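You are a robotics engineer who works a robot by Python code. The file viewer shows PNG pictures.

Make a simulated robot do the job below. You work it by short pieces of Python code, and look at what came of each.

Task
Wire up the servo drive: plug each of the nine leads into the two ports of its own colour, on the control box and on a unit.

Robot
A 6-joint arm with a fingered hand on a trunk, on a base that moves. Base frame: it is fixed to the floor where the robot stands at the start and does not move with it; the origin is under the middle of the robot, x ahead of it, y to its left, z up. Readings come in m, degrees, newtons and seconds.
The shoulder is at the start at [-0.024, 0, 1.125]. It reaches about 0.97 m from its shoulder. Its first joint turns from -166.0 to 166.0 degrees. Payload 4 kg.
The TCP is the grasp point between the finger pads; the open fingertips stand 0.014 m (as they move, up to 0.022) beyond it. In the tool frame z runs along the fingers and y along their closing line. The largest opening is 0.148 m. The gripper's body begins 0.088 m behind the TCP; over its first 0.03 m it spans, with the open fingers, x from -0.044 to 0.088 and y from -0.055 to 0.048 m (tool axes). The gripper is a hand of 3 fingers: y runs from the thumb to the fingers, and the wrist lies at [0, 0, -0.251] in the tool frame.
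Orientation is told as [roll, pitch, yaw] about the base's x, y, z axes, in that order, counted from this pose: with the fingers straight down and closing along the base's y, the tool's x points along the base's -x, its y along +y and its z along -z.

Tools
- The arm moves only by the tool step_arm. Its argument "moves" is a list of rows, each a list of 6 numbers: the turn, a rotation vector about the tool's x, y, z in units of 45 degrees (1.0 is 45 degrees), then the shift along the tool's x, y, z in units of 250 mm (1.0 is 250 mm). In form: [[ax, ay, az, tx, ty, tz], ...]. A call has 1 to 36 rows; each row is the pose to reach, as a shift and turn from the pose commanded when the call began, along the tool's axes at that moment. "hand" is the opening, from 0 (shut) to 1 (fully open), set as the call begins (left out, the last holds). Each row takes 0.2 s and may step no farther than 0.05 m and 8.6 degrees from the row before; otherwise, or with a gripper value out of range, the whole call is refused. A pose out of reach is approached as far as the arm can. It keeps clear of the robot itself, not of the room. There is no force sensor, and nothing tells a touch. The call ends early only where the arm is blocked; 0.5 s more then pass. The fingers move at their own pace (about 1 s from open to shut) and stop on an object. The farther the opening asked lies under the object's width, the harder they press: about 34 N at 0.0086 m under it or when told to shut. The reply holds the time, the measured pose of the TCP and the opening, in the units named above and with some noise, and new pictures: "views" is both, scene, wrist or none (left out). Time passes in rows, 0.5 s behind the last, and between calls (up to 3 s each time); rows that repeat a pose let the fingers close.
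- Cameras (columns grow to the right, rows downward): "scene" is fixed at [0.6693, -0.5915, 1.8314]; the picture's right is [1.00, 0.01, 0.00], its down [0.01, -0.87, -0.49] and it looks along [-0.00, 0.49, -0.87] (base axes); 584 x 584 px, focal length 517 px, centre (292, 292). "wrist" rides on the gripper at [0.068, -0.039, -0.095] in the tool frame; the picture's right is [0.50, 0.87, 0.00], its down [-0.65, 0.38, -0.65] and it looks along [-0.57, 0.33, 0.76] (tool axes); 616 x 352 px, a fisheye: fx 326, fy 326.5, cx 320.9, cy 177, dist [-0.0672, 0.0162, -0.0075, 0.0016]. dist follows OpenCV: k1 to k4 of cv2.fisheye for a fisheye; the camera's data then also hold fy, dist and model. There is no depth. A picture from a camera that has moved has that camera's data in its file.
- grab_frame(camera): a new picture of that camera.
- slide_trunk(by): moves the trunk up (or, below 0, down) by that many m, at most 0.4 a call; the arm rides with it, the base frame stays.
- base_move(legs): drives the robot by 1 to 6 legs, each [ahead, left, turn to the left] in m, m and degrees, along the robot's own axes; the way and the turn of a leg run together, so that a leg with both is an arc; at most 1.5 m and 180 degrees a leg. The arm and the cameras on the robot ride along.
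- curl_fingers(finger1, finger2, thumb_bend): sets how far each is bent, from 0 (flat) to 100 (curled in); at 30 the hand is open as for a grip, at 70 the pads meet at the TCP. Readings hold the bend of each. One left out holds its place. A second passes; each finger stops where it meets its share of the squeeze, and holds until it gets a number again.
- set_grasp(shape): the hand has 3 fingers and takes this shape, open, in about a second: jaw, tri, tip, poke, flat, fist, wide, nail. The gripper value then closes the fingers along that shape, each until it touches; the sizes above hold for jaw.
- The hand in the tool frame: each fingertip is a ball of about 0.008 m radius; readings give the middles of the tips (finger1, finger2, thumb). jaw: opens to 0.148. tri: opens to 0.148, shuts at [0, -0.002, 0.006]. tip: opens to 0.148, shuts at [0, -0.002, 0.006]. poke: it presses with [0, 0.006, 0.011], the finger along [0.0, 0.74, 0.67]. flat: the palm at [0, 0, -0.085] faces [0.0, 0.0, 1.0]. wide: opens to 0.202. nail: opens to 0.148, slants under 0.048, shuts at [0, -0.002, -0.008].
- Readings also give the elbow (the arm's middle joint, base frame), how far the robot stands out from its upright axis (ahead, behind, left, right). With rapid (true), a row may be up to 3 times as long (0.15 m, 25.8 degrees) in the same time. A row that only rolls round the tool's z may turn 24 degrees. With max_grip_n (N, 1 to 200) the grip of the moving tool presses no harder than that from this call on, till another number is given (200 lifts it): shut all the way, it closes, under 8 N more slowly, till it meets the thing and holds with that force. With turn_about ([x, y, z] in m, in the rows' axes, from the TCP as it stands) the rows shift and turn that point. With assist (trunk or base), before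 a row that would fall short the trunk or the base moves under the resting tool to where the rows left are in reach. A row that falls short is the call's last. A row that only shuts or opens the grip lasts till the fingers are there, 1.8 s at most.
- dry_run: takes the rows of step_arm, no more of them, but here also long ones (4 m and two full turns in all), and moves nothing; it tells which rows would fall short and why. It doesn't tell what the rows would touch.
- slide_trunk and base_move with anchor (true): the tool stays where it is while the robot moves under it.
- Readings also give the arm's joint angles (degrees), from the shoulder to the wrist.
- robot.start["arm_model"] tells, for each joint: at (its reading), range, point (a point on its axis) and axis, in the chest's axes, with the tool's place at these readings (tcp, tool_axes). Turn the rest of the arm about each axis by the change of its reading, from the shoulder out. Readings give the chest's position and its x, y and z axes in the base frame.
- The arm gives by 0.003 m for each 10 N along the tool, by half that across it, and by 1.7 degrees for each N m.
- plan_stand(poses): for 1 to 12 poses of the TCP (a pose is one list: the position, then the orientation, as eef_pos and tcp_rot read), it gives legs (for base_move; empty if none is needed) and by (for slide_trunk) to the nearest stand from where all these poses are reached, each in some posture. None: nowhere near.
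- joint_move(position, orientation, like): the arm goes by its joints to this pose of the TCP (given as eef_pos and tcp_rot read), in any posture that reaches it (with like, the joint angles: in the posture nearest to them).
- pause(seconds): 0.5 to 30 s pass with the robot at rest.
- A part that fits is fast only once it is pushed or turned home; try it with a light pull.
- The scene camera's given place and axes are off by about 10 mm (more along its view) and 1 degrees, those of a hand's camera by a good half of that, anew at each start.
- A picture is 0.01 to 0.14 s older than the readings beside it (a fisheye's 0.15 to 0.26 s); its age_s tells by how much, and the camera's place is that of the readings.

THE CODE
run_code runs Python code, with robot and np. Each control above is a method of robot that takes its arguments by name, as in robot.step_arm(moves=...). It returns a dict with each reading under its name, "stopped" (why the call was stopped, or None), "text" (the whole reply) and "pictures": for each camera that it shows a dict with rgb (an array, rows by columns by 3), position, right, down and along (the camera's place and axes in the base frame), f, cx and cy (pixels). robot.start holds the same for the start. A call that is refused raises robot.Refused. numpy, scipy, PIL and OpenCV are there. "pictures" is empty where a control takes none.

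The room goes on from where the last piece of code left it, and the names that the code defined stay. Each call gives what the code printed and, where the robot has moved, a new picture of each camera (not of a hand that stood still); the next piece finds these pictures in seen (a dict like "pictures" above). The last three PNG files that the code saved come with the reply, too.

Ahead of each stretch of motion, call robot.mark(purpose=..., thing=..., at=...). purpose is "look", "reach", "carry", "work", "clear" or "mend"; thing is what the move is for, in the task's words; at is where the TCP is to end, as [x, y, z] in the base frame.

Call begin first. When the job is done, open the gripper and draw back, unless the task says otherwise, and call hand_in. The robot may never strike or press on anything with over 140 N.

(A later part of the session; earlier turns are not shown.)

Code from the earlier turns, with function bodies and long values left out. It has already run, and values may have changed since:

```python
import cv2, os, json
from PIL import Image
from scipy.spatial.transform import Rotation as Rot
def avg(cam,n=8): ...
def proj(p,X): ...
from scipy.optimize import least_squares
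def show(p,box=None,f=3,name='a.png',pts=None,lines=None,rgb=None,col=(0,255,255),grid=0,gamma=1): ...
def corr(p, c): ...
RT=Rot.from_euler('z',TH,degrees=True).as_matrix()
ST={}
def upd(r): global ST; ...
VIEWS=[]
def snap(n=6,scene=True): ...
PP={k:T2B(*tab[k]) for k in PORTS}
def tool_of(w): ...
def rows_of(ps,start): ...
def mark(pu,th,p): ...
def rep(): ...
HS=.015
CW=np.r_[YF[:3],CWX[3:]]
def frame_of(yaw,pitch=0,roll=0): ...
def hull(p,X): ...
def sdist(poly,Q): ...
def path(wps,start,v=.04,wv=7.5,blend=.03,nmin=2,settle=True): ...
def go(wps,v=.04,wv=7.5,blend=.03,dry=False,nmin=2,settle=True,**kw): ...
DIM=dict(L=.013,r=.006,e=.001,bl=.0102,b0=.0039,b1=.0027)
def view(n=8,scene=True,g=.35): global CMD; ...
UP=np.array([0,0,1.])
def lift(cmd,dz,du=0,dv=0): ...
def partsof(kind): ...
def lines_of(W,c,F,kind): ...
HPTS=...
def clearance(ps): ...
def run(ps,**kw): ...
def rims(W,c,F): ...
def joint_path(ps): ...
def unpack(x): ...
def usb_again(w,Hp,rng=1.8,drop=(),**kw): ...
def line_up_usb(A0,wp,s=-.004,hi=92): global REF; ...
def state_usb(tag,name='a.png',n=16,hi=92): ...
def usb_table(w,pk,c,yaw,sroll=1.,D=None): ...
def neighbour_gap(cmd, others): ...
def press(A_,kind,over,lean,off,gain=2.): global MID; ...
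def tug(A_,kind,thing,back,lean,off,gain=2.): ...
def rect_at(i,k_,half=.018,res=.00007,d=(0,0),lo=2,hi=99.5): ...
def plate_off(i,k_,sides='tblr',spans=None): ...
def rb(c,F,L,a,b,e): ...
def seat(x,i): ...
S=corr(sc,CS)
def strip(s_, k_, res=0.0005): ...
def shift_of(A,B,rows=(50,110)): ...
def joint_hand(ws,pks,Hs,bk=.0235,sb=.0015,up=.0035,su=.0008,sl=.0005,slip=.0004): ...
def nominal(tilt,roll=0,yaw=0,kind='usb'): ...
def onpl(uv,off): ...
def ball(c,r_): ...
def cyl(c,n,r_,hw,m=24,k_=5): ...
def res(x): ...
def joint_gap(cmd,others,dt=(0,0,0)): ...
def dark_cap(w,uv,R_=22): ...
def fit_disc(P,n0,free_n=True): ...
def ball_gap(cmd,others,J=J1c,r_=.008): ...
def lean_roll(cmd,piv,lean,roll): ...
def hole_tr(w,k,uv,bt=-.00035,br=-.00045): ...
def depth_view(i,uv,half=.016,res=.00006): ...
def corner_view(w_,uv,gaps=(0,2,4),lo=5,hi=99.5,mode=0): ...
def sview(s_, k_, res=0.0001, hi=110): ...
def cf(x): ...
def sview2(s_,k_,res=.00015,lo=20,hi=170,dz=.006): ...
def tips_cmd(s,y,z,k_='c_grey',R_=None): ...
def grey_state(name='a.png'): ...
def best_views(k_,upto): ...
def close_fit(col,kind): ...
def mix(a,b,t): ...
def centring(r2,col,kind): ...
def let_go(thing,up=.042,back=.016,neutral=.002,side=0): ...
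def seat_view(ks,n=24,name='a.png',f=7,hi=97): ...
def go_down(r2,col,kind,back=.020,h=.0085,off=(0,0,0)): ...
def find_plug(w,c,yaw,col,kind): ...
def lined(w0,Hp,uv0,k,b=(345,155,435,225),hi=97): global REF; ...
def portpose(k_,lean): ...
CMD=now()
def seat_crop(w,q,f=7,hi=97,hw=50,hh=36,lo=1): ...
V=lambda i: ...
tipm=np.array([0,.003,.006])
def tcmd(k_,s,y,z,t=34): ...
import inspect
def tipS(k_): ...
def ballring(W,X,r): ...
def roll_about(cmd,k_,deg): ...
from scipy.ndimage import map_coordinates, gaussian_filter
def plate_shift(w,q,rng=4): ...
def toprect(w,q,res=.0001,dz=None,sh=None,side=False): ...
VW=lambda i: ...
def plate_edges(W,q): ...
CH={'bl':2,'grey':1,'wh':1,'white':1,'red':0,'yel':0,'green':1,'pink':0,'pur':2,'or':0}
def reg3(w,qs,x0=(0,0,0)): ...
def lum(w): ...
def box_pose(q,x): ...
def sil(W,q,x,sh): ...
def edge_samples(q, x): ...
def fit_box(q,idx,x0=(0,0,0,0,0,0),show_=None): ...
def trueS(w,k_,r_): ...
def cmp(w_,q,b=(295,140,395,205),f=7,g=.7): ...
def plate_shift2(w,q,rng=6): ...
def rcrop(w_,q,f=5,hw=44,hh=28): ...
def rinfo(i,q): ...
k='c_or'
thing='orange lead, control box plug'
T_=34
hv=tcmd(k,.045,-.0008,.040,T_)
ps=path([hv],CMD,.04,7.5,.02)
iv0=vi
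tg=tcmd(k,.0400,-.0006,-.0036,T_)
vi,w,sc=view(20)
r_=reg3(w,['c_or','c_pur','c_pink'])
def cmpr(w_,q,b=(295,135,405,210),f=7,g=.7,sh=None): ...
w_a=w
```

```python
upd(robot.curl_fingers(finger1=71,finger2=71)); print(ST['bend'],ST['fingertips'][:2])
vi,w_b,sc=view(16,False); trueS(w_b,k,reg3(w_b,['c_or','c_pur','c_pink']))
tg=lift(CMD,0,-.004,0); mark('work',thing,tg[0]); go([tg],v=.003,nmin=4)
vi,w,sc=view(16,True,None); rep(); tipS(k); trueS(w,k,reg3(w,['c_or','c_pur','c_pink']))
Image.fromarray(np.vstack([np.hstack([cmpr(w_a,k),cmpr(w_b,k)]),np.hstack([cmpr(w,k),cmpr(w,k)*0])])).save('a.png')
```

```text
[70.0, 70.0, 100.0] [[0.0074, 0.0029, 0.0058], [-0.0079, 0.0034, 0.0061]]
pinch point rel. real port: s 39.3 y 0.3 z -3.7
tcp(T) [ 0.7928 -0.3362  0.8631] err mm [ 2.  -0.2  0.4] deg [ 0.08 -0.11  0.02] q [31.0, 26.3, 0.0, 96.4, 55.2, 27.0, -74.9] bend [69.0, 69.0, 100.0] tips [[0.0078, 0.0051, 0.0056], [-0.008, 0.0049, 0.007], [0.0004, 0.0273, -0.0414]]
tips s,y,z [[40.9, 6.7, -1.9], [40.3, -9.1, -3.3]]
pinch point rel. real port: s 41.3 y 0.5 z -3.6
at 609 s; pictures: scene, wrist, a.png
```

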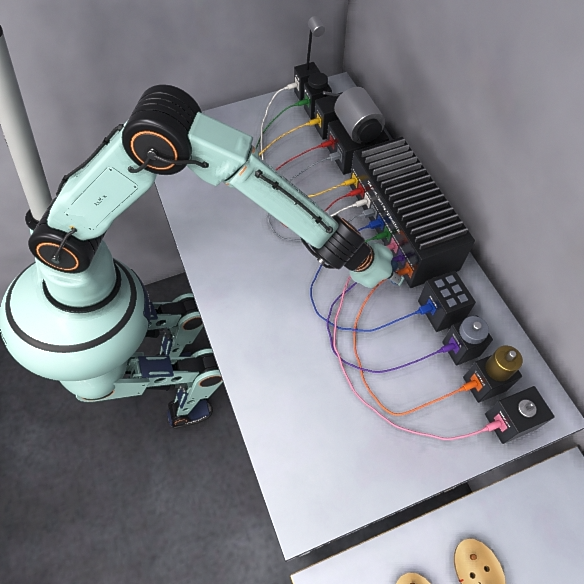

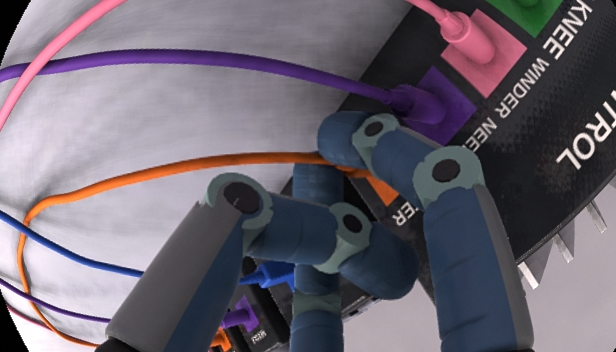

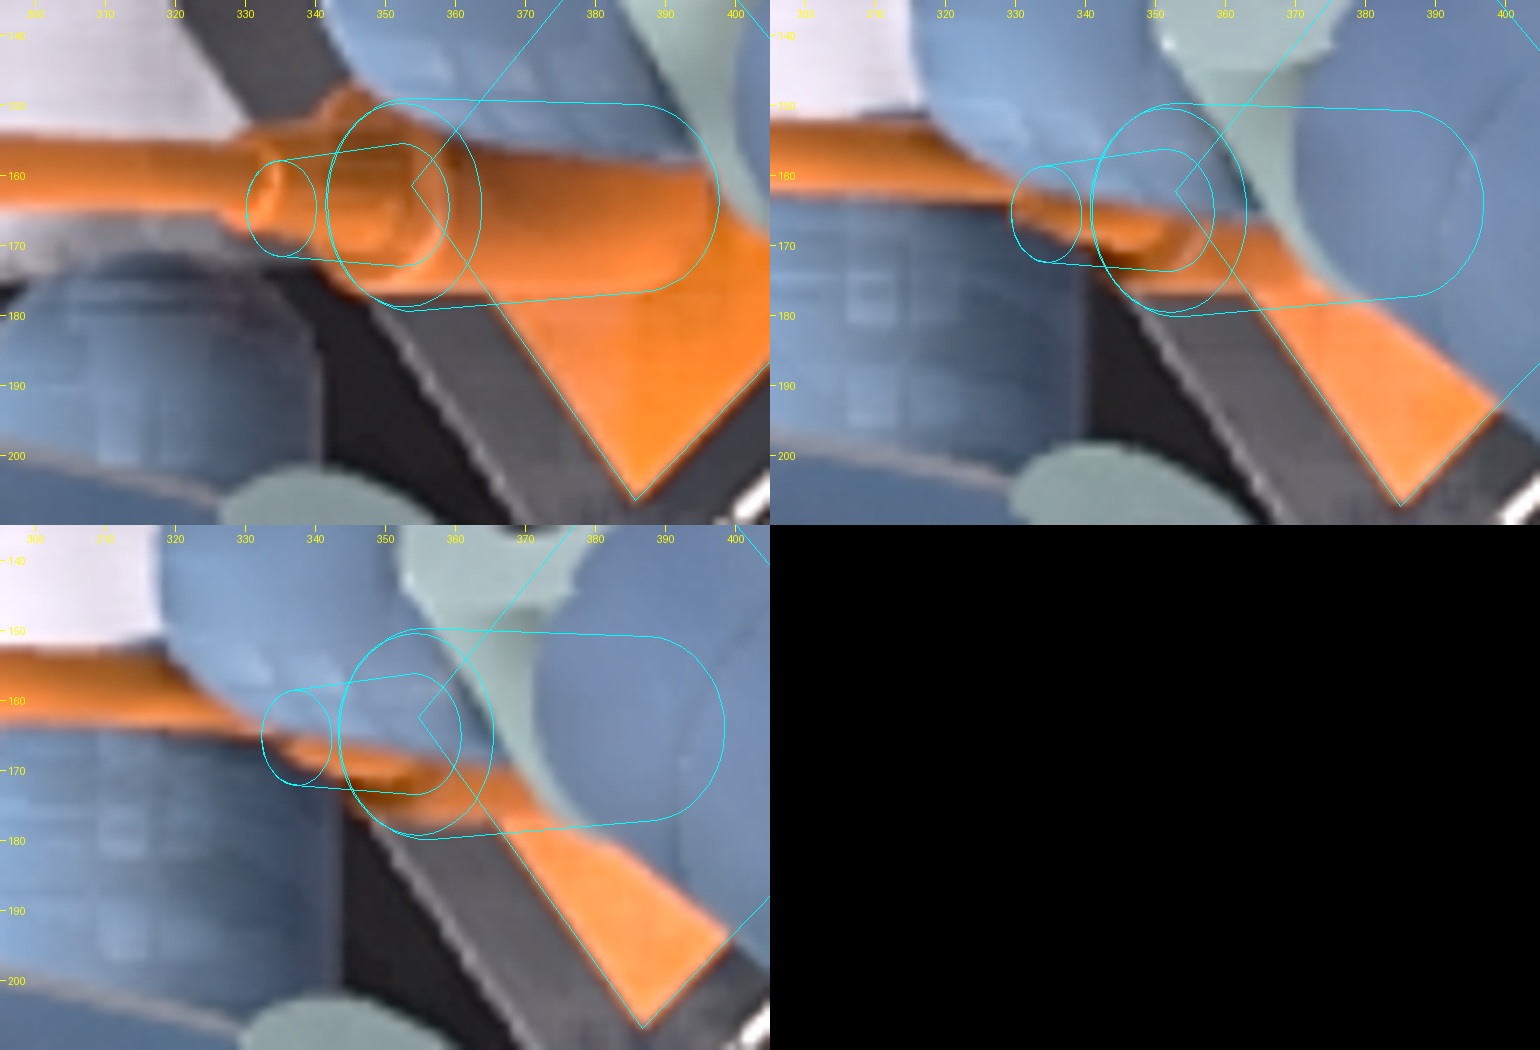

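```python
g1=lift(CMD,.0036,.0065,0); tg=lift(CMD,.0046,.0150,0); mark('work',thing,tg[0]); go([g1,tg],v=.004,nmin=5,blend=.003)
w_c=w; vi,w,sc=view(16,True,None); rep(); tipS(k); trueS(w,k,reg3(w,['c_or','c_pur','c_pink']))
Image.fromarray(np.hstack([cmpr(w_c,k),cmpr(w,k)])).save('a.png')
```

```text
tcp(T) [ 0.8026 -0.3342  0.8679] err mm [-3.2  1.9  0.6] deg [0.23 0.22 0.09] q [30.3, 27.0, 0.0, 94.0, 51.7, 27.7, -70.6] bend [70.0, 70.0, 100.0] tips [[0.0083, 0.003, 0.0057], [-0.008, 0.0017, 0.0045], [0.0004, 0.0273, -0.0414]]
tips s,y,z [[32.8, 9.2, 1.5], [34.5, -7.1, 1.7]]
pinch point rel. real port: s 31.8 y 2.0 z 0.6
at 611 s; pictures: scene, wrist, a.png
```

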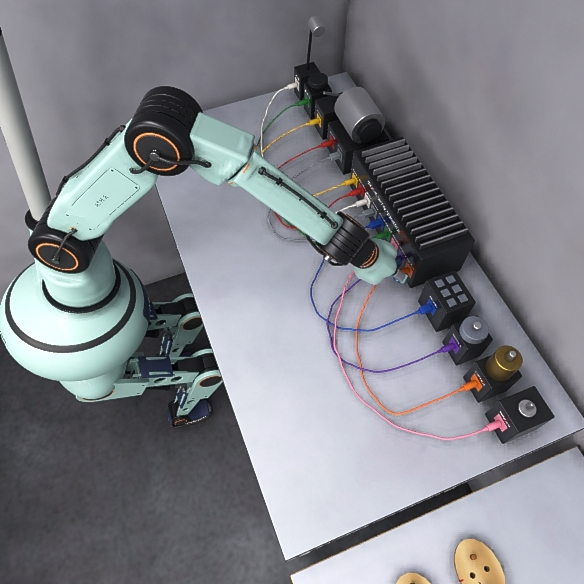

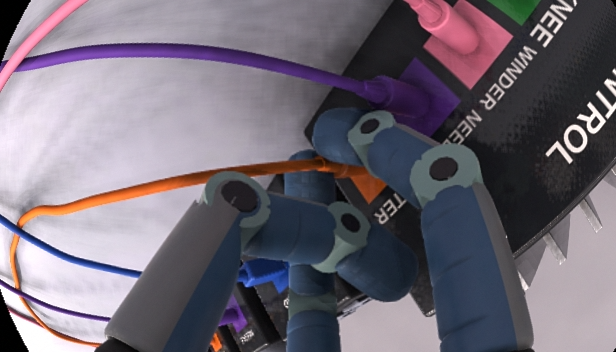

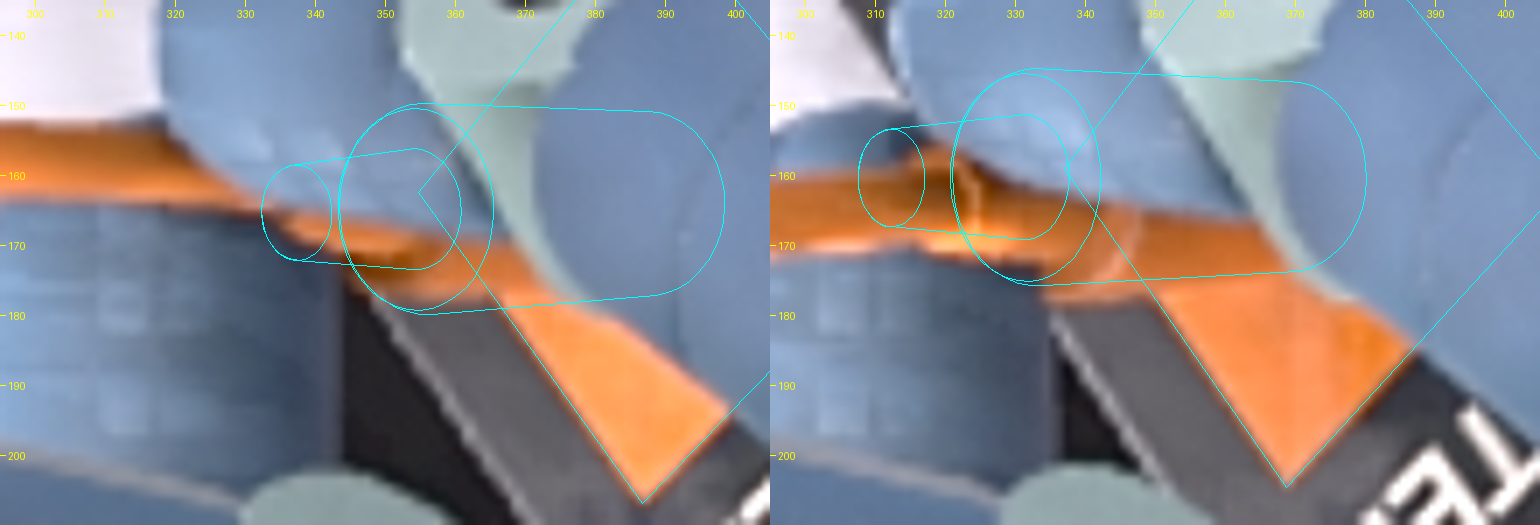

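```python
tg=lift(CMD,-.0028,-.0056,-.0006); mark('clear',thing,lift(tg,.044,-.008)[0]); go([tg],v=.004,nmin=4)
vi,w_d,sc=view(12,False,None); rep()
upd(robot.curl_fingers(finger1=64,finger2=64))
go([lift(CMD,.012,-.002),lift(CMD,.048,-.010)],v=.016,nmin=4,blend=.008)
vi,w,sc=view(24); rep()
Image.fromarray(np.hstack([rcrop(a,'c_or',f=8) for a in(VW(iv0),w)])).save('a.png'); Image.fromarray(cmpr(w_d,k)).save('b.png')
```

```text
tcp(T) [ 0.7991 -0.3348  0.8644] err mm [-1.1  1.8 -0.1] deg [0.18 0.08 0.12] q [30.6, 26.9, 0.0, 95.0, 53.3, 27.3, -72.6] bend [69.0, 69.0, 100.0] tips [[0.007, 0.0063, 0.0061], [-0.0079, 0.0053, 0.0076], [0.0004, 0.0273, -0.0414]]
tcp(T) [ 0.7901 -0.3361  0.9126] err mm [-0.1  0.4  0.1] deg [ 0.06 -0.08  0.04] q [31.8, 21.9, 0.0, 94.7, 46.8, 31.4, -65.7] bend [64.0, 64.0, 100.0] tips [[0.0166, 0.0101, 0.0065], [-0.0166, 0.0099, 0.0065], [0.0, 0.0285, -0.0379]]
at 615 s; pictures: scene, wrist, a.png, b.png
```

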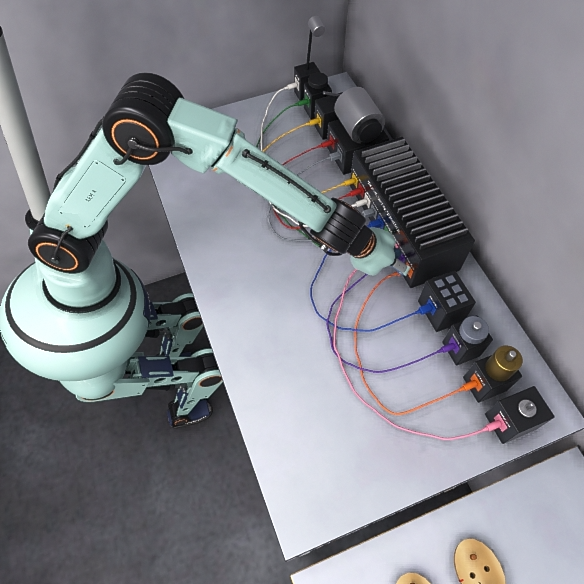

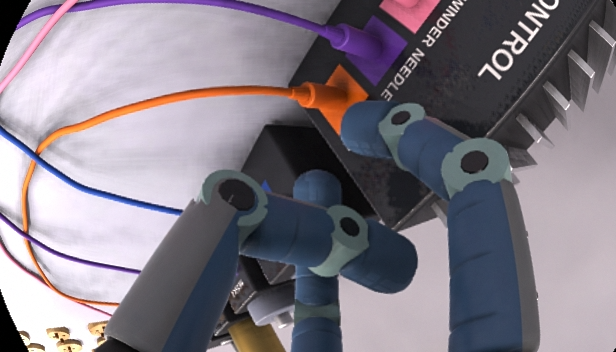

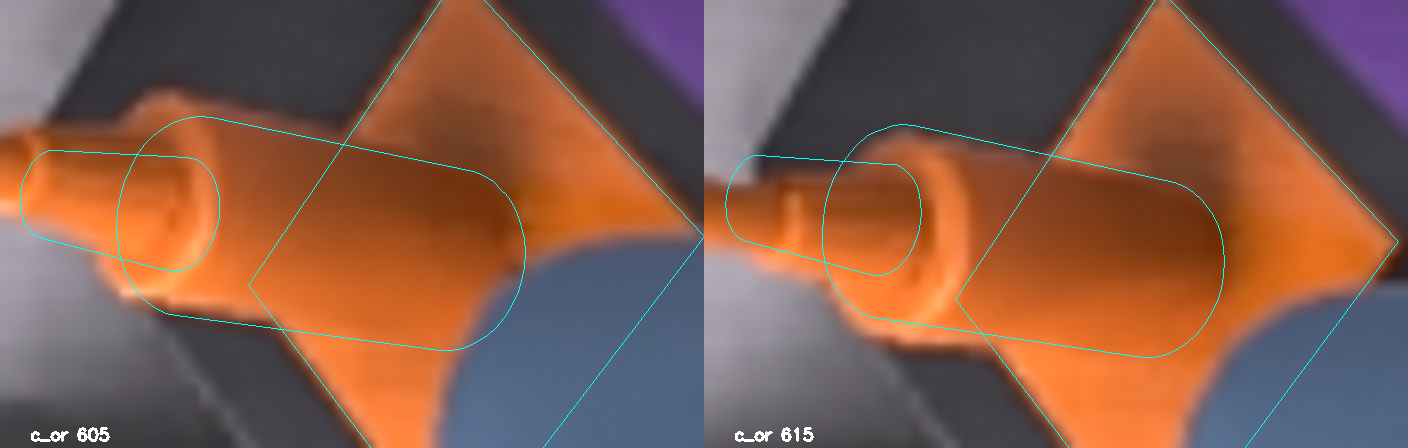

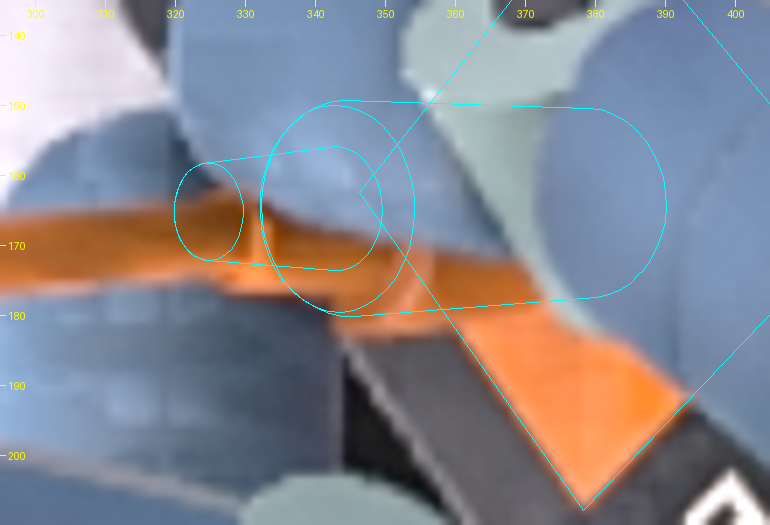

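```python
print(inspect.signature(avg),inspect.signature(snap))
fr=[robot.grab_frame(camera='scene')['pictures']['scene'] for _ in range(48)]
sc=dict(fr[0]); sc['f32']=np.mean([f['rgb'].astype(np.float32) for f in fr],0)
def scrop(q,f=22,hw=17,hh=12,lines=True):
    c_=proj(S,PP[q]-RT[:,0]*.014)[0]; x0=int(c_[0]-hw); y0=int(c_[1]-hh); b=(x0,y0,x0+2*hw,y0+2*hh)
    L_=lines_of(S,PP[q]-RT[:,0]*DIM['L'],frame_of(0),'barrel')[:2]+[proj(S,np.array([PP[q]+HS*(a*RT[:,1]+b_*UP) for a,b_ in((1,1),(1,-1),(-1,-1),(-1,1),(1,1))]))]
    return np.array(show(sc,b,f,None,rgb=np.clip(sc['f32'],0,255).astype(np.uint8),lines=L_ if lines else None))
qs=['u_white','u_green','u_yel','u_red']
Image.fromarray(np.vstack([np.hstack([scrop(q,12,lines=l) for q in qs]) for l in(False,True)]+[np.hstack([scrop(q,12) for q in('c_wh','u_pur','u_or','u_pink')])])).save('a.png')
```

```text
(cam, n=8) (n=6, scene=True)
at 615 s; pictures: a.png
```

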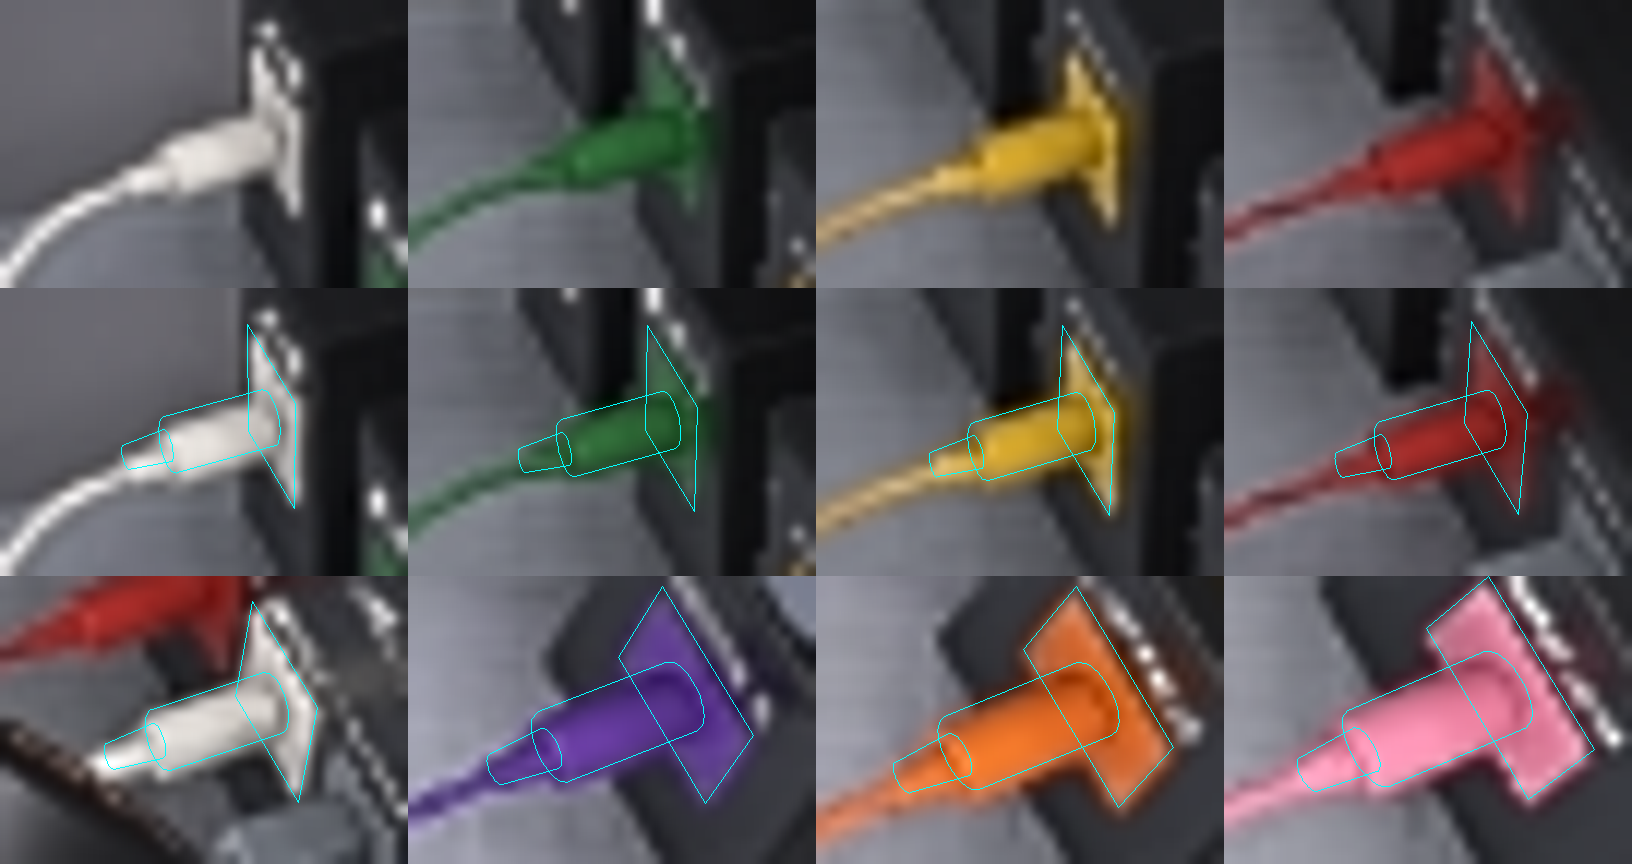

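```python
def synth_fit(q):
    c_=proj(S,PP[q]-RT[:,0]*.014)[0]; x0=int(c_[0]-11); y0=int(c_[1]-9); Wd,Ht=22,19; SS=12
    I=sc['f32'][y0:y0+Ht,x0:x0+Wd]@np.array([.3,.59,.11])
    def al(poly,sg):
        m=np.zeros((Ht*SS,Wd*SS),np.uint8)
        for p_ in poly: cv2.fillConvexPoly(m,np.round(((np.array(p_)-[x0,y0])*SS-.5)*16).astype(np.int32),255,cv2.LINE_AA,4)
        return m/255.
    dn=lambda m,sg:gaussian_filter(m,sg*SS).reshape(Ht,SS,Wd,SS).mean((1,3))
    yy,xx=np.mgrid[:Ht,:Wd]
    def model(x):
        sh=x[:2]; fr=PP[q]-RT[:,0]*x[2]*.001; tl=fr+RT@np.array([-26,0,x[3]])*.001; d=fr-tl; d/=np.linalg.norm(d); l=np.cross(UP,d); l/=np.linalg.norm(l); F=np.array([d,l,np.cross(d,l)]).T; c=fr-d*DIM['L']
        Hs=[np.array(hull(S,X),float).reshape(-1,2)+sh for X in partsof('barrel')(c,F)[:2]]; a_=np.linspace(0,2*np.pi,12)[:,None]; ring_=.002*(np.cos(a_)*F[:,1]+np.sin(a_)*F[:,2]); Hs.append(np.array(hull(S,np.vstack([c-d*.02+ring_,c-d*.04+ring_])),float).reshape(-1,2)+sh)
        A=al(Hs,0); B=al([proj(S,np.array([PP[q]+HS*(a*RT[:,1]+b_*UP) for a,b_ in((1,1),(1,-1),(-1,-1),(-1,1))]))+sh],0)*(1-A); return dn(A,x[4]),dn(B,x[4])
    A0_,B0_=model(np.array([0,0,0,-1,.4])); m=gaussian_filter(((A0_+B0_)>.1).astype(float),.7)>.15
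    ax=proj(S,PP[q]-RT[:,0]*.017)[0]-[x0,y0]; u_=proj(S,PP[q])[0]-proj(S,PP[q]-RT[:,0]*.017)[0]; u_/=np.linalg.norm(u_); s_=(xx+.5-ax[0])*u_[0]+(yy+.5-ax[1])*u_[1]
    near=(s_>1.2); m&=~((s_>-0)&(s_<2.2)); top=proj(S,PP[q])[0][1]-y0; m&=~(near&(yy<top+1))
    def res(x):
        A,B=model(x); bg=1-A-B; D=np.stack([A*near,A*~near,B,bg*near,bg*~near],-1)[m]; co=np.linalg.lstsq(D,I[m],rcond=None)[0]; return D@co-I[m]
    o=least_squares(res,[0,.4,0,-1,.4],diff_step=None,x_scale=[.2,.2,.5,.5,.1],jac=lambda x:np.stack([(res(x+e)-res(x-e))/(2*e.max()) for e in np.diag([.15,.15,.4,.4,.05])],1),max_nfev=30)
    print(q,'shift %.2f %.2f gap %.2f tail z %.2f blur %.2f'%tuple(o.x),'rms %.1f'%np.sqrt(np.mean(o.fun**2)))
for q in('u_white','u_yel','c_yel','c_wh','u_pink','u_or'):
    try: synth_fit(q)
    except Exception as e: print(q,e)
```

```text
u_white shift 0.51 0.23 gap 0.96 tail z -2.69 blur 0.15 rms 13.3
u_yel shift 0.50 0.35 gap -1.23 tail z -0.66 blur 0.11 rms 17.4
c_yel shift 0.29 0.10 gap -0.37 tail z -1.47 blur 0.14 rms 13.4
c_wh shift 0.28 0.45 gap 2.31 tail z 0.20 blur 0.42 rms 25.9
u_pink shift -0.19 0.57 gap -0.20 tail z -2.66 blur 0.25 rms 17.5
u_or shift 0.02 0.66 gap -0.97 tail z -5.62 blur 0.32 rms 15.7
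at 615 s; pictures: none, as the robot has not moved
```

```python
for q,t0 in(('u_white',190),('u_green',90)):
    out=[]
    for i in range(len(VIEWS)):
        w_=VW(i)
        if 'st' not in w_ or w_['st'].get('clock',0)<t0: continue
        try: W=corr(w_,CW)
        except Exception: continue
        d=PP[q]-W['position']; u_=proj(W,PP[q])[0]
        if d@np.array(W['along'])>0 and 5<u_[0]<611 and 5<u_[1]<347 and np.linalg.norm(d)<.62: out.append((i,w_['st']['clock'],round(np.linalg.norm(d),2),u_.round(0).tolist()))
    print(q,out)
```

```text
u_white [(91, 190.9, np.float64(0.13), [371.0, 182.0]), (92, 192.2, np.float64(0.13), [378.0, 180.0]), (93, 194.2, np.float64(0.19), [417.0, 101.0]), (141, 313.7, np.float64(0.62), [434.0, 292.0]), (142, 316.7, np.float64(0.61), [453.0, 304.0]), (149, 333.7, np.float64(0.55), [399.0, 310.0]), (150, 336.7, np.float64(0.56), [417.0, 329.0]), (151, 338.0, np.float64(0.56), [417.0, 324.0]), (152, 341.2, np.float64(0.56), [396.0, 312.0]), (153, 344.1, np.float64(0.57), [404.0, 329.0])]
u_green [(45, 90.6, np.float64(0.26), [304.0, 322.0]), (46, 92.3, np.float64(0.25), [314.0, 343.0]), (47, 94.2, np.float64(0.25), [313.0, 345.0]), (85, 178.4, np.float64(0.36), [380.0, 311.0]), (86, 181.4, np.float64(0.36), [391.0, 327.0]), (87, 182.7, np.float64(0.34), [351.0, 278.0]), (88, 185.8, np.float64(0.19), [342.0, 293.0]), (89, 187.5, np.float64(0.19), [325.0, 286.0]), (90, 189.1, np.float64(0.18), [316.0, 289.0]), (91, 190.9, np.float64(0.18), [300.0, 292.0]), (92, 192.2, np.float64(0.18), [307.0, 289.0]), (93, 194.2, np.float64(0.22), [347.0, 185.0]), (127, 274.8, np.float64(0.62), [472.0, 282.0]), (128, 277.3, np.float64(0.61), [462.0, 292.0]), (141, 313.7, np.float64(0.55), [412.0, 300.0]), (142, 316.7, np.float64(0.55), [432.0, 314.0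]), (149, 333.7, np.float64(0.5), [368.0, 320.0]), (150, 336.7, np.float64(0.5), [388.0, 342.0]), (151, 338.0, np.float64(0.5), [387.0, 337.0]), (152, 341.2, np.float64(0.5), [365.0, 323.0]), (153, 344.1, np.float64(0.52), [377.0, 340.0]), (222, 506.4, np.float64(0.6), [437.0, 293.0]), (223, 506.4, np.float64(0.6), [413.0, 306.0]), (224, 509.0, np.float64(0.6), [426.0, 319.0]), (225, 511.2, np.float64(0.6), [428.0, 320.0]), (226, 515.0, np.float64(0.14), [538.0, 66.0]), (227, 516.8, np.float64(0.13), [524.0, 56.0]), (228, 518.4, np.float64(0.12), [527.0, 47.0]), (229, 520.7, np.float64(0.11), [508.0, 27.0]), (230, 522.0, np.float64(0.12), [512.0, 32.0])]
at 615 s; pictures: none, as the robot has not moved
```

```python
L_=[(93,'u_white'),(92,'u_white'),(93,'u_green'),(226,'u_green')]
ims=[rcrop(VW(i),q,f=8) for i,q in L_]
Image.fromarray(np.vstack([np.hstack(ims[j:j+2]) for j in range(0,4,2)])).save('a.png')
Image.fromarray(np.clip(VW(93)['f32'],0,255).astype(np.uint8)).save('b.png')
```

```text
at 615 s; pictures: a.png, b.png
```

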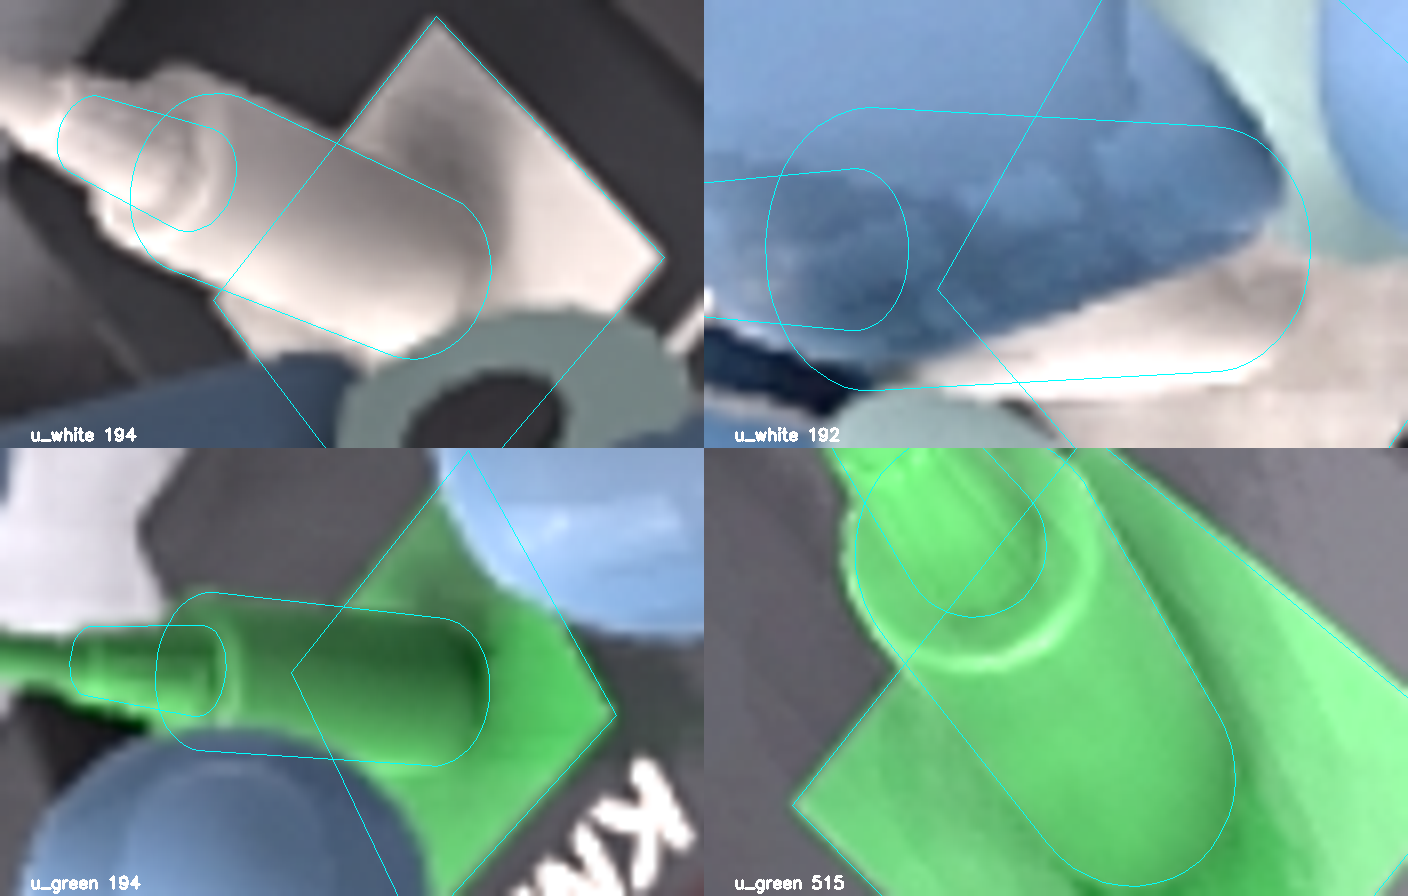

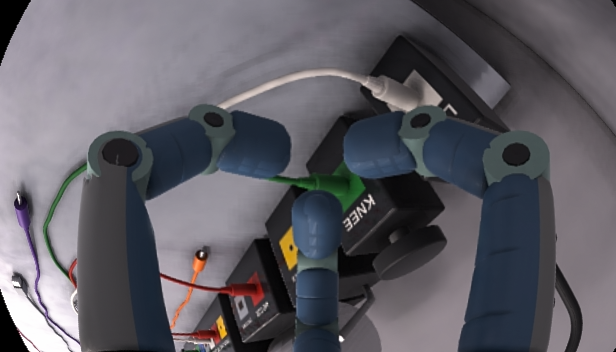

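```python
def rpose(q,g,ty,tz):
    a=np.array([-1,ty/26.,tz/26.]); a/=np.linalg.norm(a); piv=PP[q]+RT[:,0]*(.0046-g*.001); d=-(RT@a); fr=piv-d*.0046; l=np.cross(UP,d); l/=np.linalg.norm(l); return fr-d*DIM['L'],np.array([d,l,np.cross(d,l)]).T
def rsamples(W,c,F,sh):
    # silhouette lines of barrel and boot, rear arc of the barrel, with outward normals
    P=[];N=[]; Hs=[np.array(hull(W,X),float).reshape(-1,2)+sh for X in partsof('barrel')(c,F)[:2]]; cen=proj(W,c)[0]+sh; u_=proj(W,c+F[:,0]*.01)[0]+sh-cen; u_/=np.linalg.norm(u_)
    for j,h in enumerate(Hs):
        h2=np.r_[h,h[:1]]; s_=np.r_[0,np.cumsum(np.linalg.norm(np.diff(h2,axis=0),axis=1))]; t=np.arange(0,s_[-1],.5); f=lambda t:np.c_[np.interp(t%s_[-1],s_,h2[:,0]),np.interp(t%s_[-1],s_,h2[:,1])]
        p_=f(t); d=f(t+.7)-f(t-.7); n=np.c_[d[:,1],-d[:,0]]; n/=np.linalg.norm(n,axis=1)[:,None]; n*=np.sign(((p_-h.mean(0))*n).sum(1))[:,None]
        ok=sdist(Hs[1-j],p_)>.7
        if j==1: ok&=abs(n@u_)<.4
        P.append(p_[ok]);N.append(n[ok])
    return np.vstack(P),np.vstack(N),u_,cen
def rfit(q,idx,tilt=None,x0=(.3,0,-2.2)):
    D=[(corr(VW(i),CW),gaussian_filter(VW(i)['f32'][...,CH[q[2:]]].astype(float),.5),plate_shift2(VW(i),q,7)) for i in idx]; x=np.array(x0,float)
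    for rng in(3,2,1.5,1.2):
        E=[]
        for W,im,sh in D:
            c,F=rpose(q,*x); P,N,u_,cen=rsamples(W,c,F,sh); t=np.arange(-rng,rng+.01,.1); Q=P[:,None]+t[None,:,None]*N[:,None]; f=lambda Q:map_coordinates(im,[Q[...,1]-.5,Q[...,0]-.5],order=3,mode='nearest')
            G=f(Q-.5*N[:,None])-f(Q+.5*N[:,None]); j=G.argmax(1); ok=(G.max(1)>14)&(j>0)&(j<len(t)-1)&((P-cen)@u_<3); E.append(Q[np.arange(len(P)),j][ok])
        def res(x_):
            c,F=rpose(q,*x_[:3]); r=[]
            for (W,im,sh),e in zip(D,E):
                Hs=[np.array(hull(W,X),float).reshape(-1,2)+sh for X in partsof('barrel')(c,F)[:2]]; r.append(np.minimum(sdist(Hs[0],e),sdist(Hs[1],e))-x_[3])
            return np.r_[np.concatenate(r),x_[3]*3,0 if tilt is None else 30*(np.hypot(x_[1],x_[2])-26*np.tan(np.radians(tilt)))]
        o=least_squares(res,np.r_[x,0],loss='soft_l1',f_scale=.3); x=o.x[:3]
    print(q,idx,'gap %.2f tail y %.2f z %.2f tilt %.1f'%(*x,np.degrees(np.hypot(x[1],x[2])/26)),'grow %.2f n %d rms %.2f'%(o.x[3],len(o.fun),np.sqrt(np.median(o.fun**2))/.675)); return x
rfit('c_wh',[256,269,266,262,263]); rfit('c_or',[iv0,iv0+1,258]); rfit('c_pink',[216,256,258,iv0+1]); rfit('u_red',[238,234,231])
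for q,i in(('u_white',93),('c_wh',269),('c_or',iv0),('c_pink',216),('u_red',238),('u_pink',201)): rfit(q,[i],tilt=5)
rfit('c_or',[len(VIEWS)-1],tilt=5,x0=(0,0,2)); rfit('c_pur',[iv0,258,256],x0=(0,0,0)); rfit('c_green',[263,256],x0=(0,0,0)); rfit('u_green',[93,226],x0=(0,0,0)); rfit('c_yel',[256,262,258],x0=(0,0,0));
```

```text
c_wh [256, 269, 266, 262, 263] gap 1.40 tail y 0.69 z -1.76 tilt 4.2 grow 0.49 n 608 rms 0.29
c_or [279, 280, 258] gap 1.07 tail y -0.28 z -1.87 tilt 4.2 grow 0.50 n 323 rms 0.29
c_pink [216, 256, 258, 280] gap 0.81 tail y -0.51 z -2.12 tilt 4.8 grow 0.42 n 402 rms 0.32
u_red [238, 234, 231] gap 1.34 tail y 0.15 z -1.40 tilt 3.1 grow 0.59 n 336 rms 0.26
u_white [93] gap 1.83 tail y -0.41 z -2.24 tilt 5.0 grow 0.47 n 151 rms 0.19
c_wh [269] gap 0.97 tail y 0.65 z -2.18 tilt 5.0 grow 0.52 n 173 rms 0.26
c_or [279] gap 0.75 tail y -0.45 z -2.23 tilt 5.0 grow 0.54 n 154 rms 0.23
c_pink [216] gap 0.46 tail y -0.57 z -2.20 tilt 5.0 grow 0.66 n 170 rms 0.23
u_red [238] gap 0.52 tail y 0.05 z -2.27 tilt 5.0 grow 0.69 n 165 rms 0.30
u_pink [201] gap 0.72 tail y 0.14 z -2.27 tilt 5.0 grow 0.71 n 154 rms 0.15
c_or [285] gap 1.22 tail y 0.46 z 2.23 tilt 5.0 grow 0.42 n 136 rms 0.19
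c_pur [279, 258, 256] gap 0.90 tail y -0.39 z -0.52 tilt 1.4 grow 0.44 n 289 rms 0.39
c_green [263, 256] gap -0.59 tail y -0.60 z -1.22 tilt 3.0 grow 0.80 n 148 rms 0.26
u_green [93, 226] gap 0.97 tail y -0.14 z 0.12 tilt 0.4 grow 0.47 n 129 rms 0.22
c_yel [256, 262, 258] gap 0.10 tail y -0.69 z -1.17 tilt 3.0 grow 0.79 n 181 rms 0.22
at 615 s; pictures: none, as the robot has not moved
```

```python
for i in(88,90,91,92,93):
    p,R=tool_of(VW(i)); Rt=RT.T@R; print(i,(p@RT).round(3),'x axis',Rt[:,0].round(2),'z axis',Rt[:,2].round(2),'cam',(np.array(VW(i)['position'])@RT).round(3),VW(i)['st']['joint angles'],VW(i)['st']['robot x, y, heading']); clearance([(p,R)])
print(HPTS.round(3).tolist())
def tcr(k_,s,y,z,t=34,roll=0):
    p,R=tcmd(k_,s,y,z,t); P=p+R@tipm; Rr=Rot.from_rotvec(np.radians(roll)*RT[:,0]).as_matrix(); return P+Rr@(p-P),Rr@R
for roll in(0,8,14,20):
    g=[tcr('u_white',.046,0,.036,34,roll),tcr('u_white',.04,0,-.003,34,roll),tcr('u_white',.029,0,0,34,roll)]; print(roll); clearance(g)
```

```text
88 [0.794 0.325 0.845] x axis [-0.01  0.98  0.19] z axis [ 0.52  0.17 -0.84] cam [0.711 0.379 0.917] [-38.9, 37.2, 0.0, 80.1, -40.5, 27.2, 71.3] [0.2445, 0.0096, 22.1]
clear: box 0.031 table 0.024 wall 0.008 rows 1
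90 [0.808 0.324 0.853] x axis [0.   0.98 0.19] z axis [ 0.49  0.16 -0.85] cam [0.728 0.379 0.927] [-37.8, 38.5, 0.0, 75.0, -32.1, 30.7, 62.2] [0.2445, 0.0095, 22.1]
clear: box 0.016 table 0.032 wall 0.008 rows 1
91 [0.819 0.325 0.854] x axis [0.   0.98 0.19] z axis [ 0.5   0.16 -0.85] cam [0.738 0.38  0.928] [-37.3, 39.9, 0.0, 72.0, -30.4, 31.8, 60.0] [0.2445, 0.0095, 22.1]
clear: box 0.006 table 0.033 wall 0.007 rows 1
92 [0.814 0.325 0.854] x axis [0.   0.98 0.19] z axis [ 0.49  0.16 -0.85] cam [0.733 0.379 0.929] [-37.6, 39.0, 0.0, 73.7, -31.2, 31.2, 61.2] [0.2446, 0.0096, 22.1]
clear: box 0.011 table 0.034 wall 0.008 rows 1
93 [0.764 0.303 0.906] x axis [ 0.  1. -0.] z axis [ 0.41 -0.   -0.91] cam [0.69  0.371 0.976] [-41.5, 33.5, 0.0, 73.1, -30.4, 49.7, 56.8] [0.2445, 0.0096, 22.1]
clear: box 0.058 table 0.088 wall 0.019 rows 1
[[0.017, 0.01, -0.008, 0.009], [-0.017, 0.01, -0.008, 0.009], [0.034, 0.02, -0.02, 0.009], [-0.034, 0.02, -0.02, 0.009], [0.048, 0.027, -0.043, 0.011], [-0.048, 0.027, -0.043, 0.011], [0.0, 0.028, -0.039, 0.009], [0.0, -0.03, -0.04, 0.011], [-0.044, -0.055, -0.088, 0.0], [-0.044, -0.055, -0.118, 0.0], [-0.044, 0.048, -0.088, 0.0], [-0.044, 0.048, -0.118, 0.0], [0.088, -0.055, -0.088, 0.0], [0.088, -0.055, -0.118, 0.0], [0.044, 0.048, -0.088, 0.0], [0.0, 0.0, -0.251, 0.05], [0.0, 0.0, -0.17, 0.045]]
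0
clear: box 0.020 table 0.047 wall -0.003 rows 3
8
clear: box 0.020 table 0.044 wall 0.004 rows 3
14
clear: box 0.020 table 0.042 wall 0.011 rows 3
20
clear: box 0.020 table 0.040 wall 0.018 rows 3
at 615 s; pictures: none, as the robot has not moved
```

```python
k='u_white'; thing='white lead, unit plug'; RO=14
hv=tcr(k,.047,-.008,.040,34,RO)
v1=tcr('c_grey',.085,0,.085,31,3); v2=tcr('u_yel',.085,0,.080,32,12)
ps=path([v1,v2,hv],CMD,.047,7.5,.06); clearance(ps); o=joint_path(ps+[tcr(k,.04,0,-.003,34,RO),tcr(k,.029,0,0,34,RO)]); print(o[::3].round(0),o[-1].round(0))
print(robot.dry_run(moves=rows_of(ps+[tcr(k,.04,0,-.003,34,RO),tcr(k,.029,0,0,34,RO)],CMD))['text'][:200])
```

```text
clear: box 0.038 table 0.085 wall 0.019 rows 18
min |j5| 19 max step [ 6.  5.  6.  9.  3. 14.] range [-39.   4.  82. -46.  19. -65.] [ 31.  35. 113.  46.  31.  78.] err 0.0
[[ 31.  20.  96.  46.  31. -65.   0.]
 [ 19.   9. 108.  35.  27. -45.   0.]
 [  2.   4. 113.  17.  21. -14.   0.]
 [-16.   6. 111. -10.  19.  26.   0.]
 [-31.  16. 101. -32.  22.  59.   0.]
 [-38.  28.  87. -40.  26.  71.   0.]
 [-38.  34.  85. -46.  23.  78.   0.]] [-38.  35.  82. -42.  24.  74.   0.]
every row is in reach
fingertips at the last pose, as now bent (base frame): [[0.631, 0.625, 0.87], [0.643, 0.595, 0.862], [0.632, 0.596, 0.911]]
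at 615 s; pictures: scene, wrist
```

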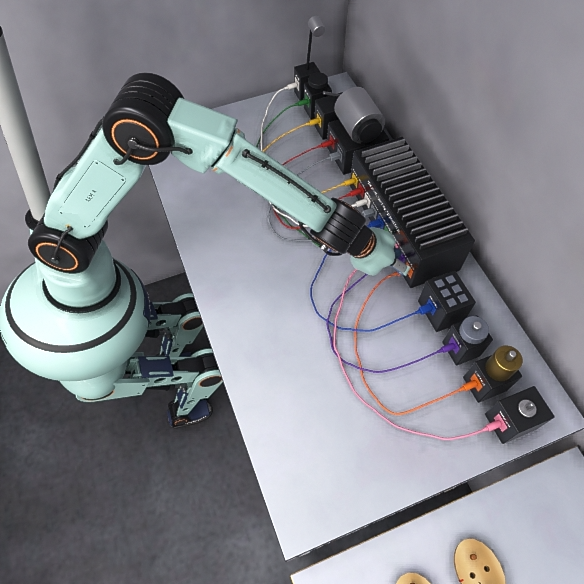

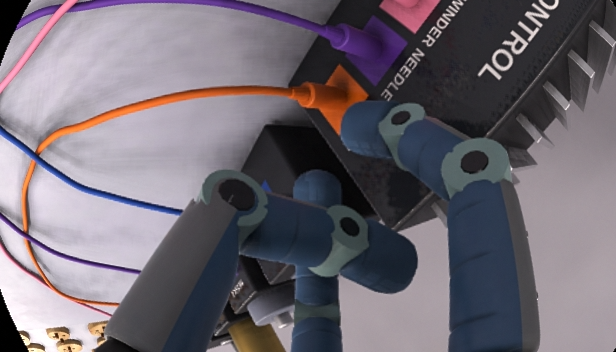

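```python
def sights(q,t0,dmax=.3):
    out=[]
    for i in range(len(VIEWS)):
        w_=VW(i)
        if 'st' not in w_ or w_['st'].get('clock',0)<t0: continue
        try: W=corr(w_,CW)
        except Exception: continue
        d=PP[q]-W['position']; u_=proj(W,[PP[q],PP[q]-RT[:,0]*.03])
        if d@np.array(W['along'])>0 and (u_[:,0]>12).all() and (u_[:,0]<600).all() and (u_[:,1]>12).all() and (u_[:,1]<340).all() and np.linalg.norm(d)<dmax: out.append(i)
    return out
SI={q:sights(q,t0) for q,t0 in(('u_or',226),('u_pur',309),('c_red',560))}; print(SI)
L_=[(i,'u_or') for i in SI['u_or']][:16]+[(i,'u_pur') for i in SI['u_pur']][:12]
ims=[rcrop(VW(i),q,f=3,hw=40,hh=26) for i,q in L_]; ims+=[ims[0]*0]*(-len(ims)%6)
Image.fromarray(np.vstack([np.hstack(ims[j:j+6]) for j in range(0,len(ims),6)])).save('a.png')
```

```text
{'u_or': [136, 137, 138, 139, 140, 195, 196, 270, 271, 272, 273, 274, 275, 276, 277, 278], 'u_pur': [270, 271, 272, 273, 274, 275, 276, 277, 278, 280, 281, 282, 283, 284], 'c_red': [252, 253, 254, 255, 256, 264, 265, 268]}
at 615 s; pictures: a.png
```

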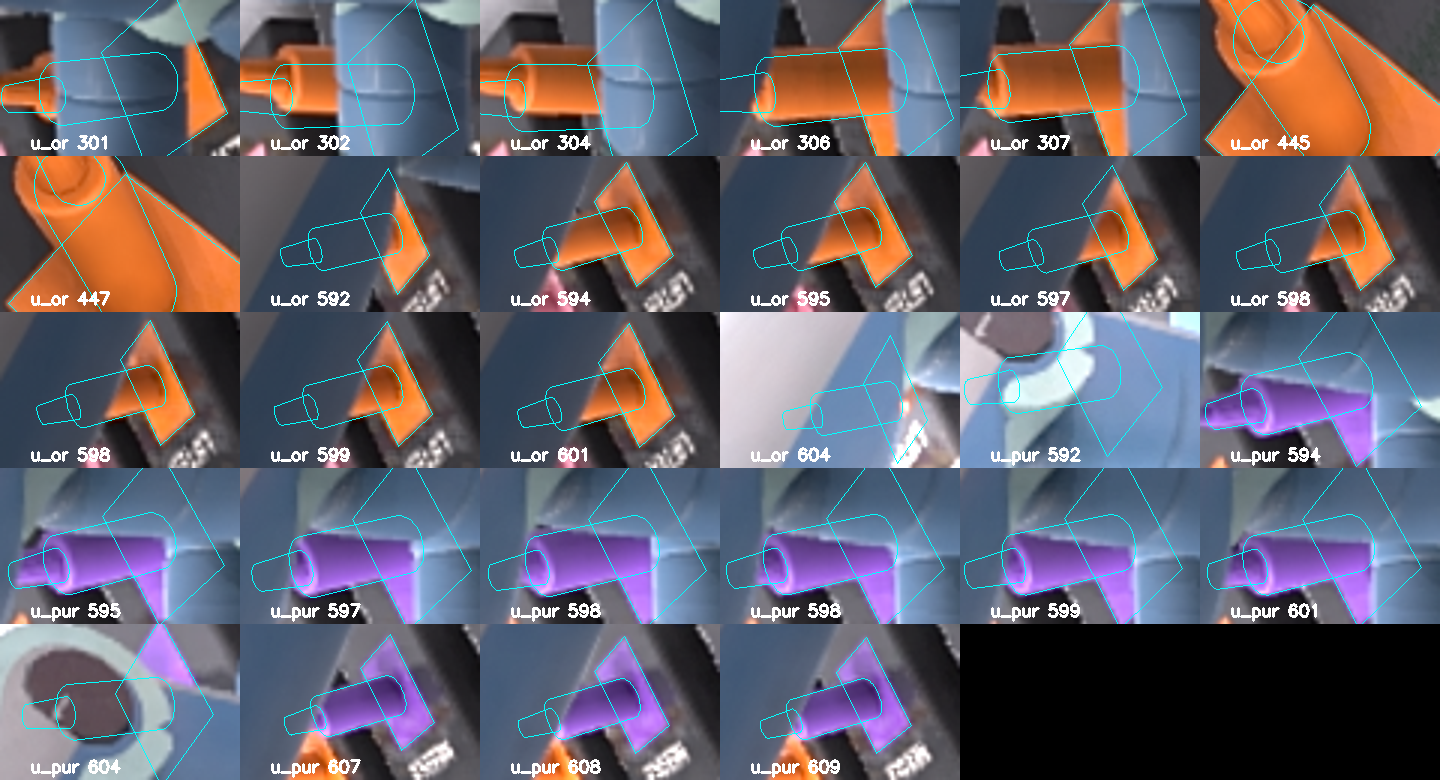

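```python
rfit('u_or',[195,196,140]); rfit('u_or',[195,196],tilt=5); rfit('u_pur',[280,282,271],x0=(0,0,0)); rfit('c_red',[264,265,268,256]); rfit('c_red',[264,265,268],tilt=5)
L_=[(195,'u_or'),(271,'u_or'),(280,'u_pur'),(271,'u_pur'),(280,'c_pink'),(258,'c_or')]
ims=[cv2.resize(rcrop(VW(i),q,f=8,hw=hw,hh=hw*7//10),(540,378)) for (i,q),hw in zip(L_,(50,26,26,36,50,30))]
Image.fromarray(np.vstack([np.hstack(ims[j:j+3]) for j in range(0,6,3)])).save('a.png')
```

```text
u_or [195, 196, 140] gap 1.13 tail y -0.58 z -1.67 tilt 3.9 grow 0.63 n 419 rms 0.29
u_or [195, 196] gap 5.59 tail y -1.77 z 1.38 tilt 4.9 grow 0.17 n 299 rms 0.41
u_pur [280, 282, 271] gap 0.30 tail y -0.34 z -0.40 tilt 1.2 grow 0.58 n 190 rms 0.26
c_red [264, 265, 268, 256] gap 2.07 tail y 0.08 z -1.41 tilt 3.1 grow 0.54 n 542 rms 0.35
c_red [264, 265, 268] gap 0.83 tail y 0.16 z -2.26 tilt 5.0 grow 0.68 n 501 rms 0.34
at 615 s; pictures: a.png
```

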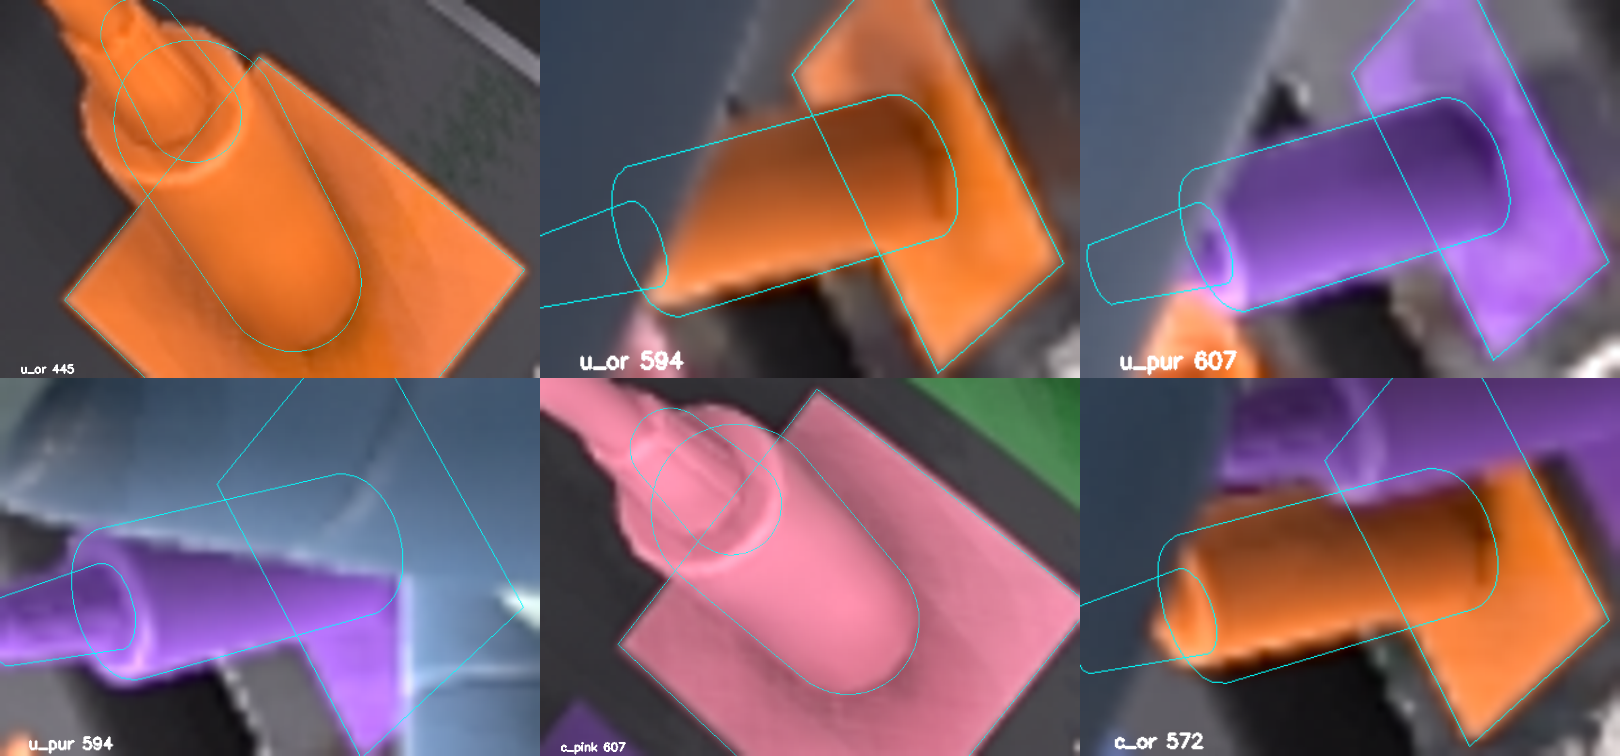

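```python
mark('mend',thing,tcr(k,.04,0,-.003,34,RO)[0]); run(ps)
vi,w,sc=view(24); rep(); iw0=vi; print(reg3(w,['u_white','u_green','u_yel']))
rfit(k,[vi],tilt=5); rfit(k,[vi,93])
Image.fromarray(np.hstack([rcrop(w,q,f=8) for q in('u_white','u_green')])).save('a.png')
```

```text
Traceback (most recent call last):
  File "code451", line 2, in <module>
    vi,w,sc=view(24); rep(); iw0=vi; print(reg3(w,['u_white','u_green','u_yel']))
            ~~~~^^^^
  File "code50", line 8, in view
    w,sc=snap(n,scene); p,R=est_of(w)
                            ~~~~~~^^^
  File "code39", line 4, in est_of
    st=w['st']; a=tool_of(w); b=(np.array(st['eef_pos']),Rt(st['tcp_rot'])); c_=fkpose(st)
                                                         ~~^^^^^^^^^^^^^^^
TypeError: 'numpy.ndarray' object is not callable
at 619 s; pictures: scene, wrist
```

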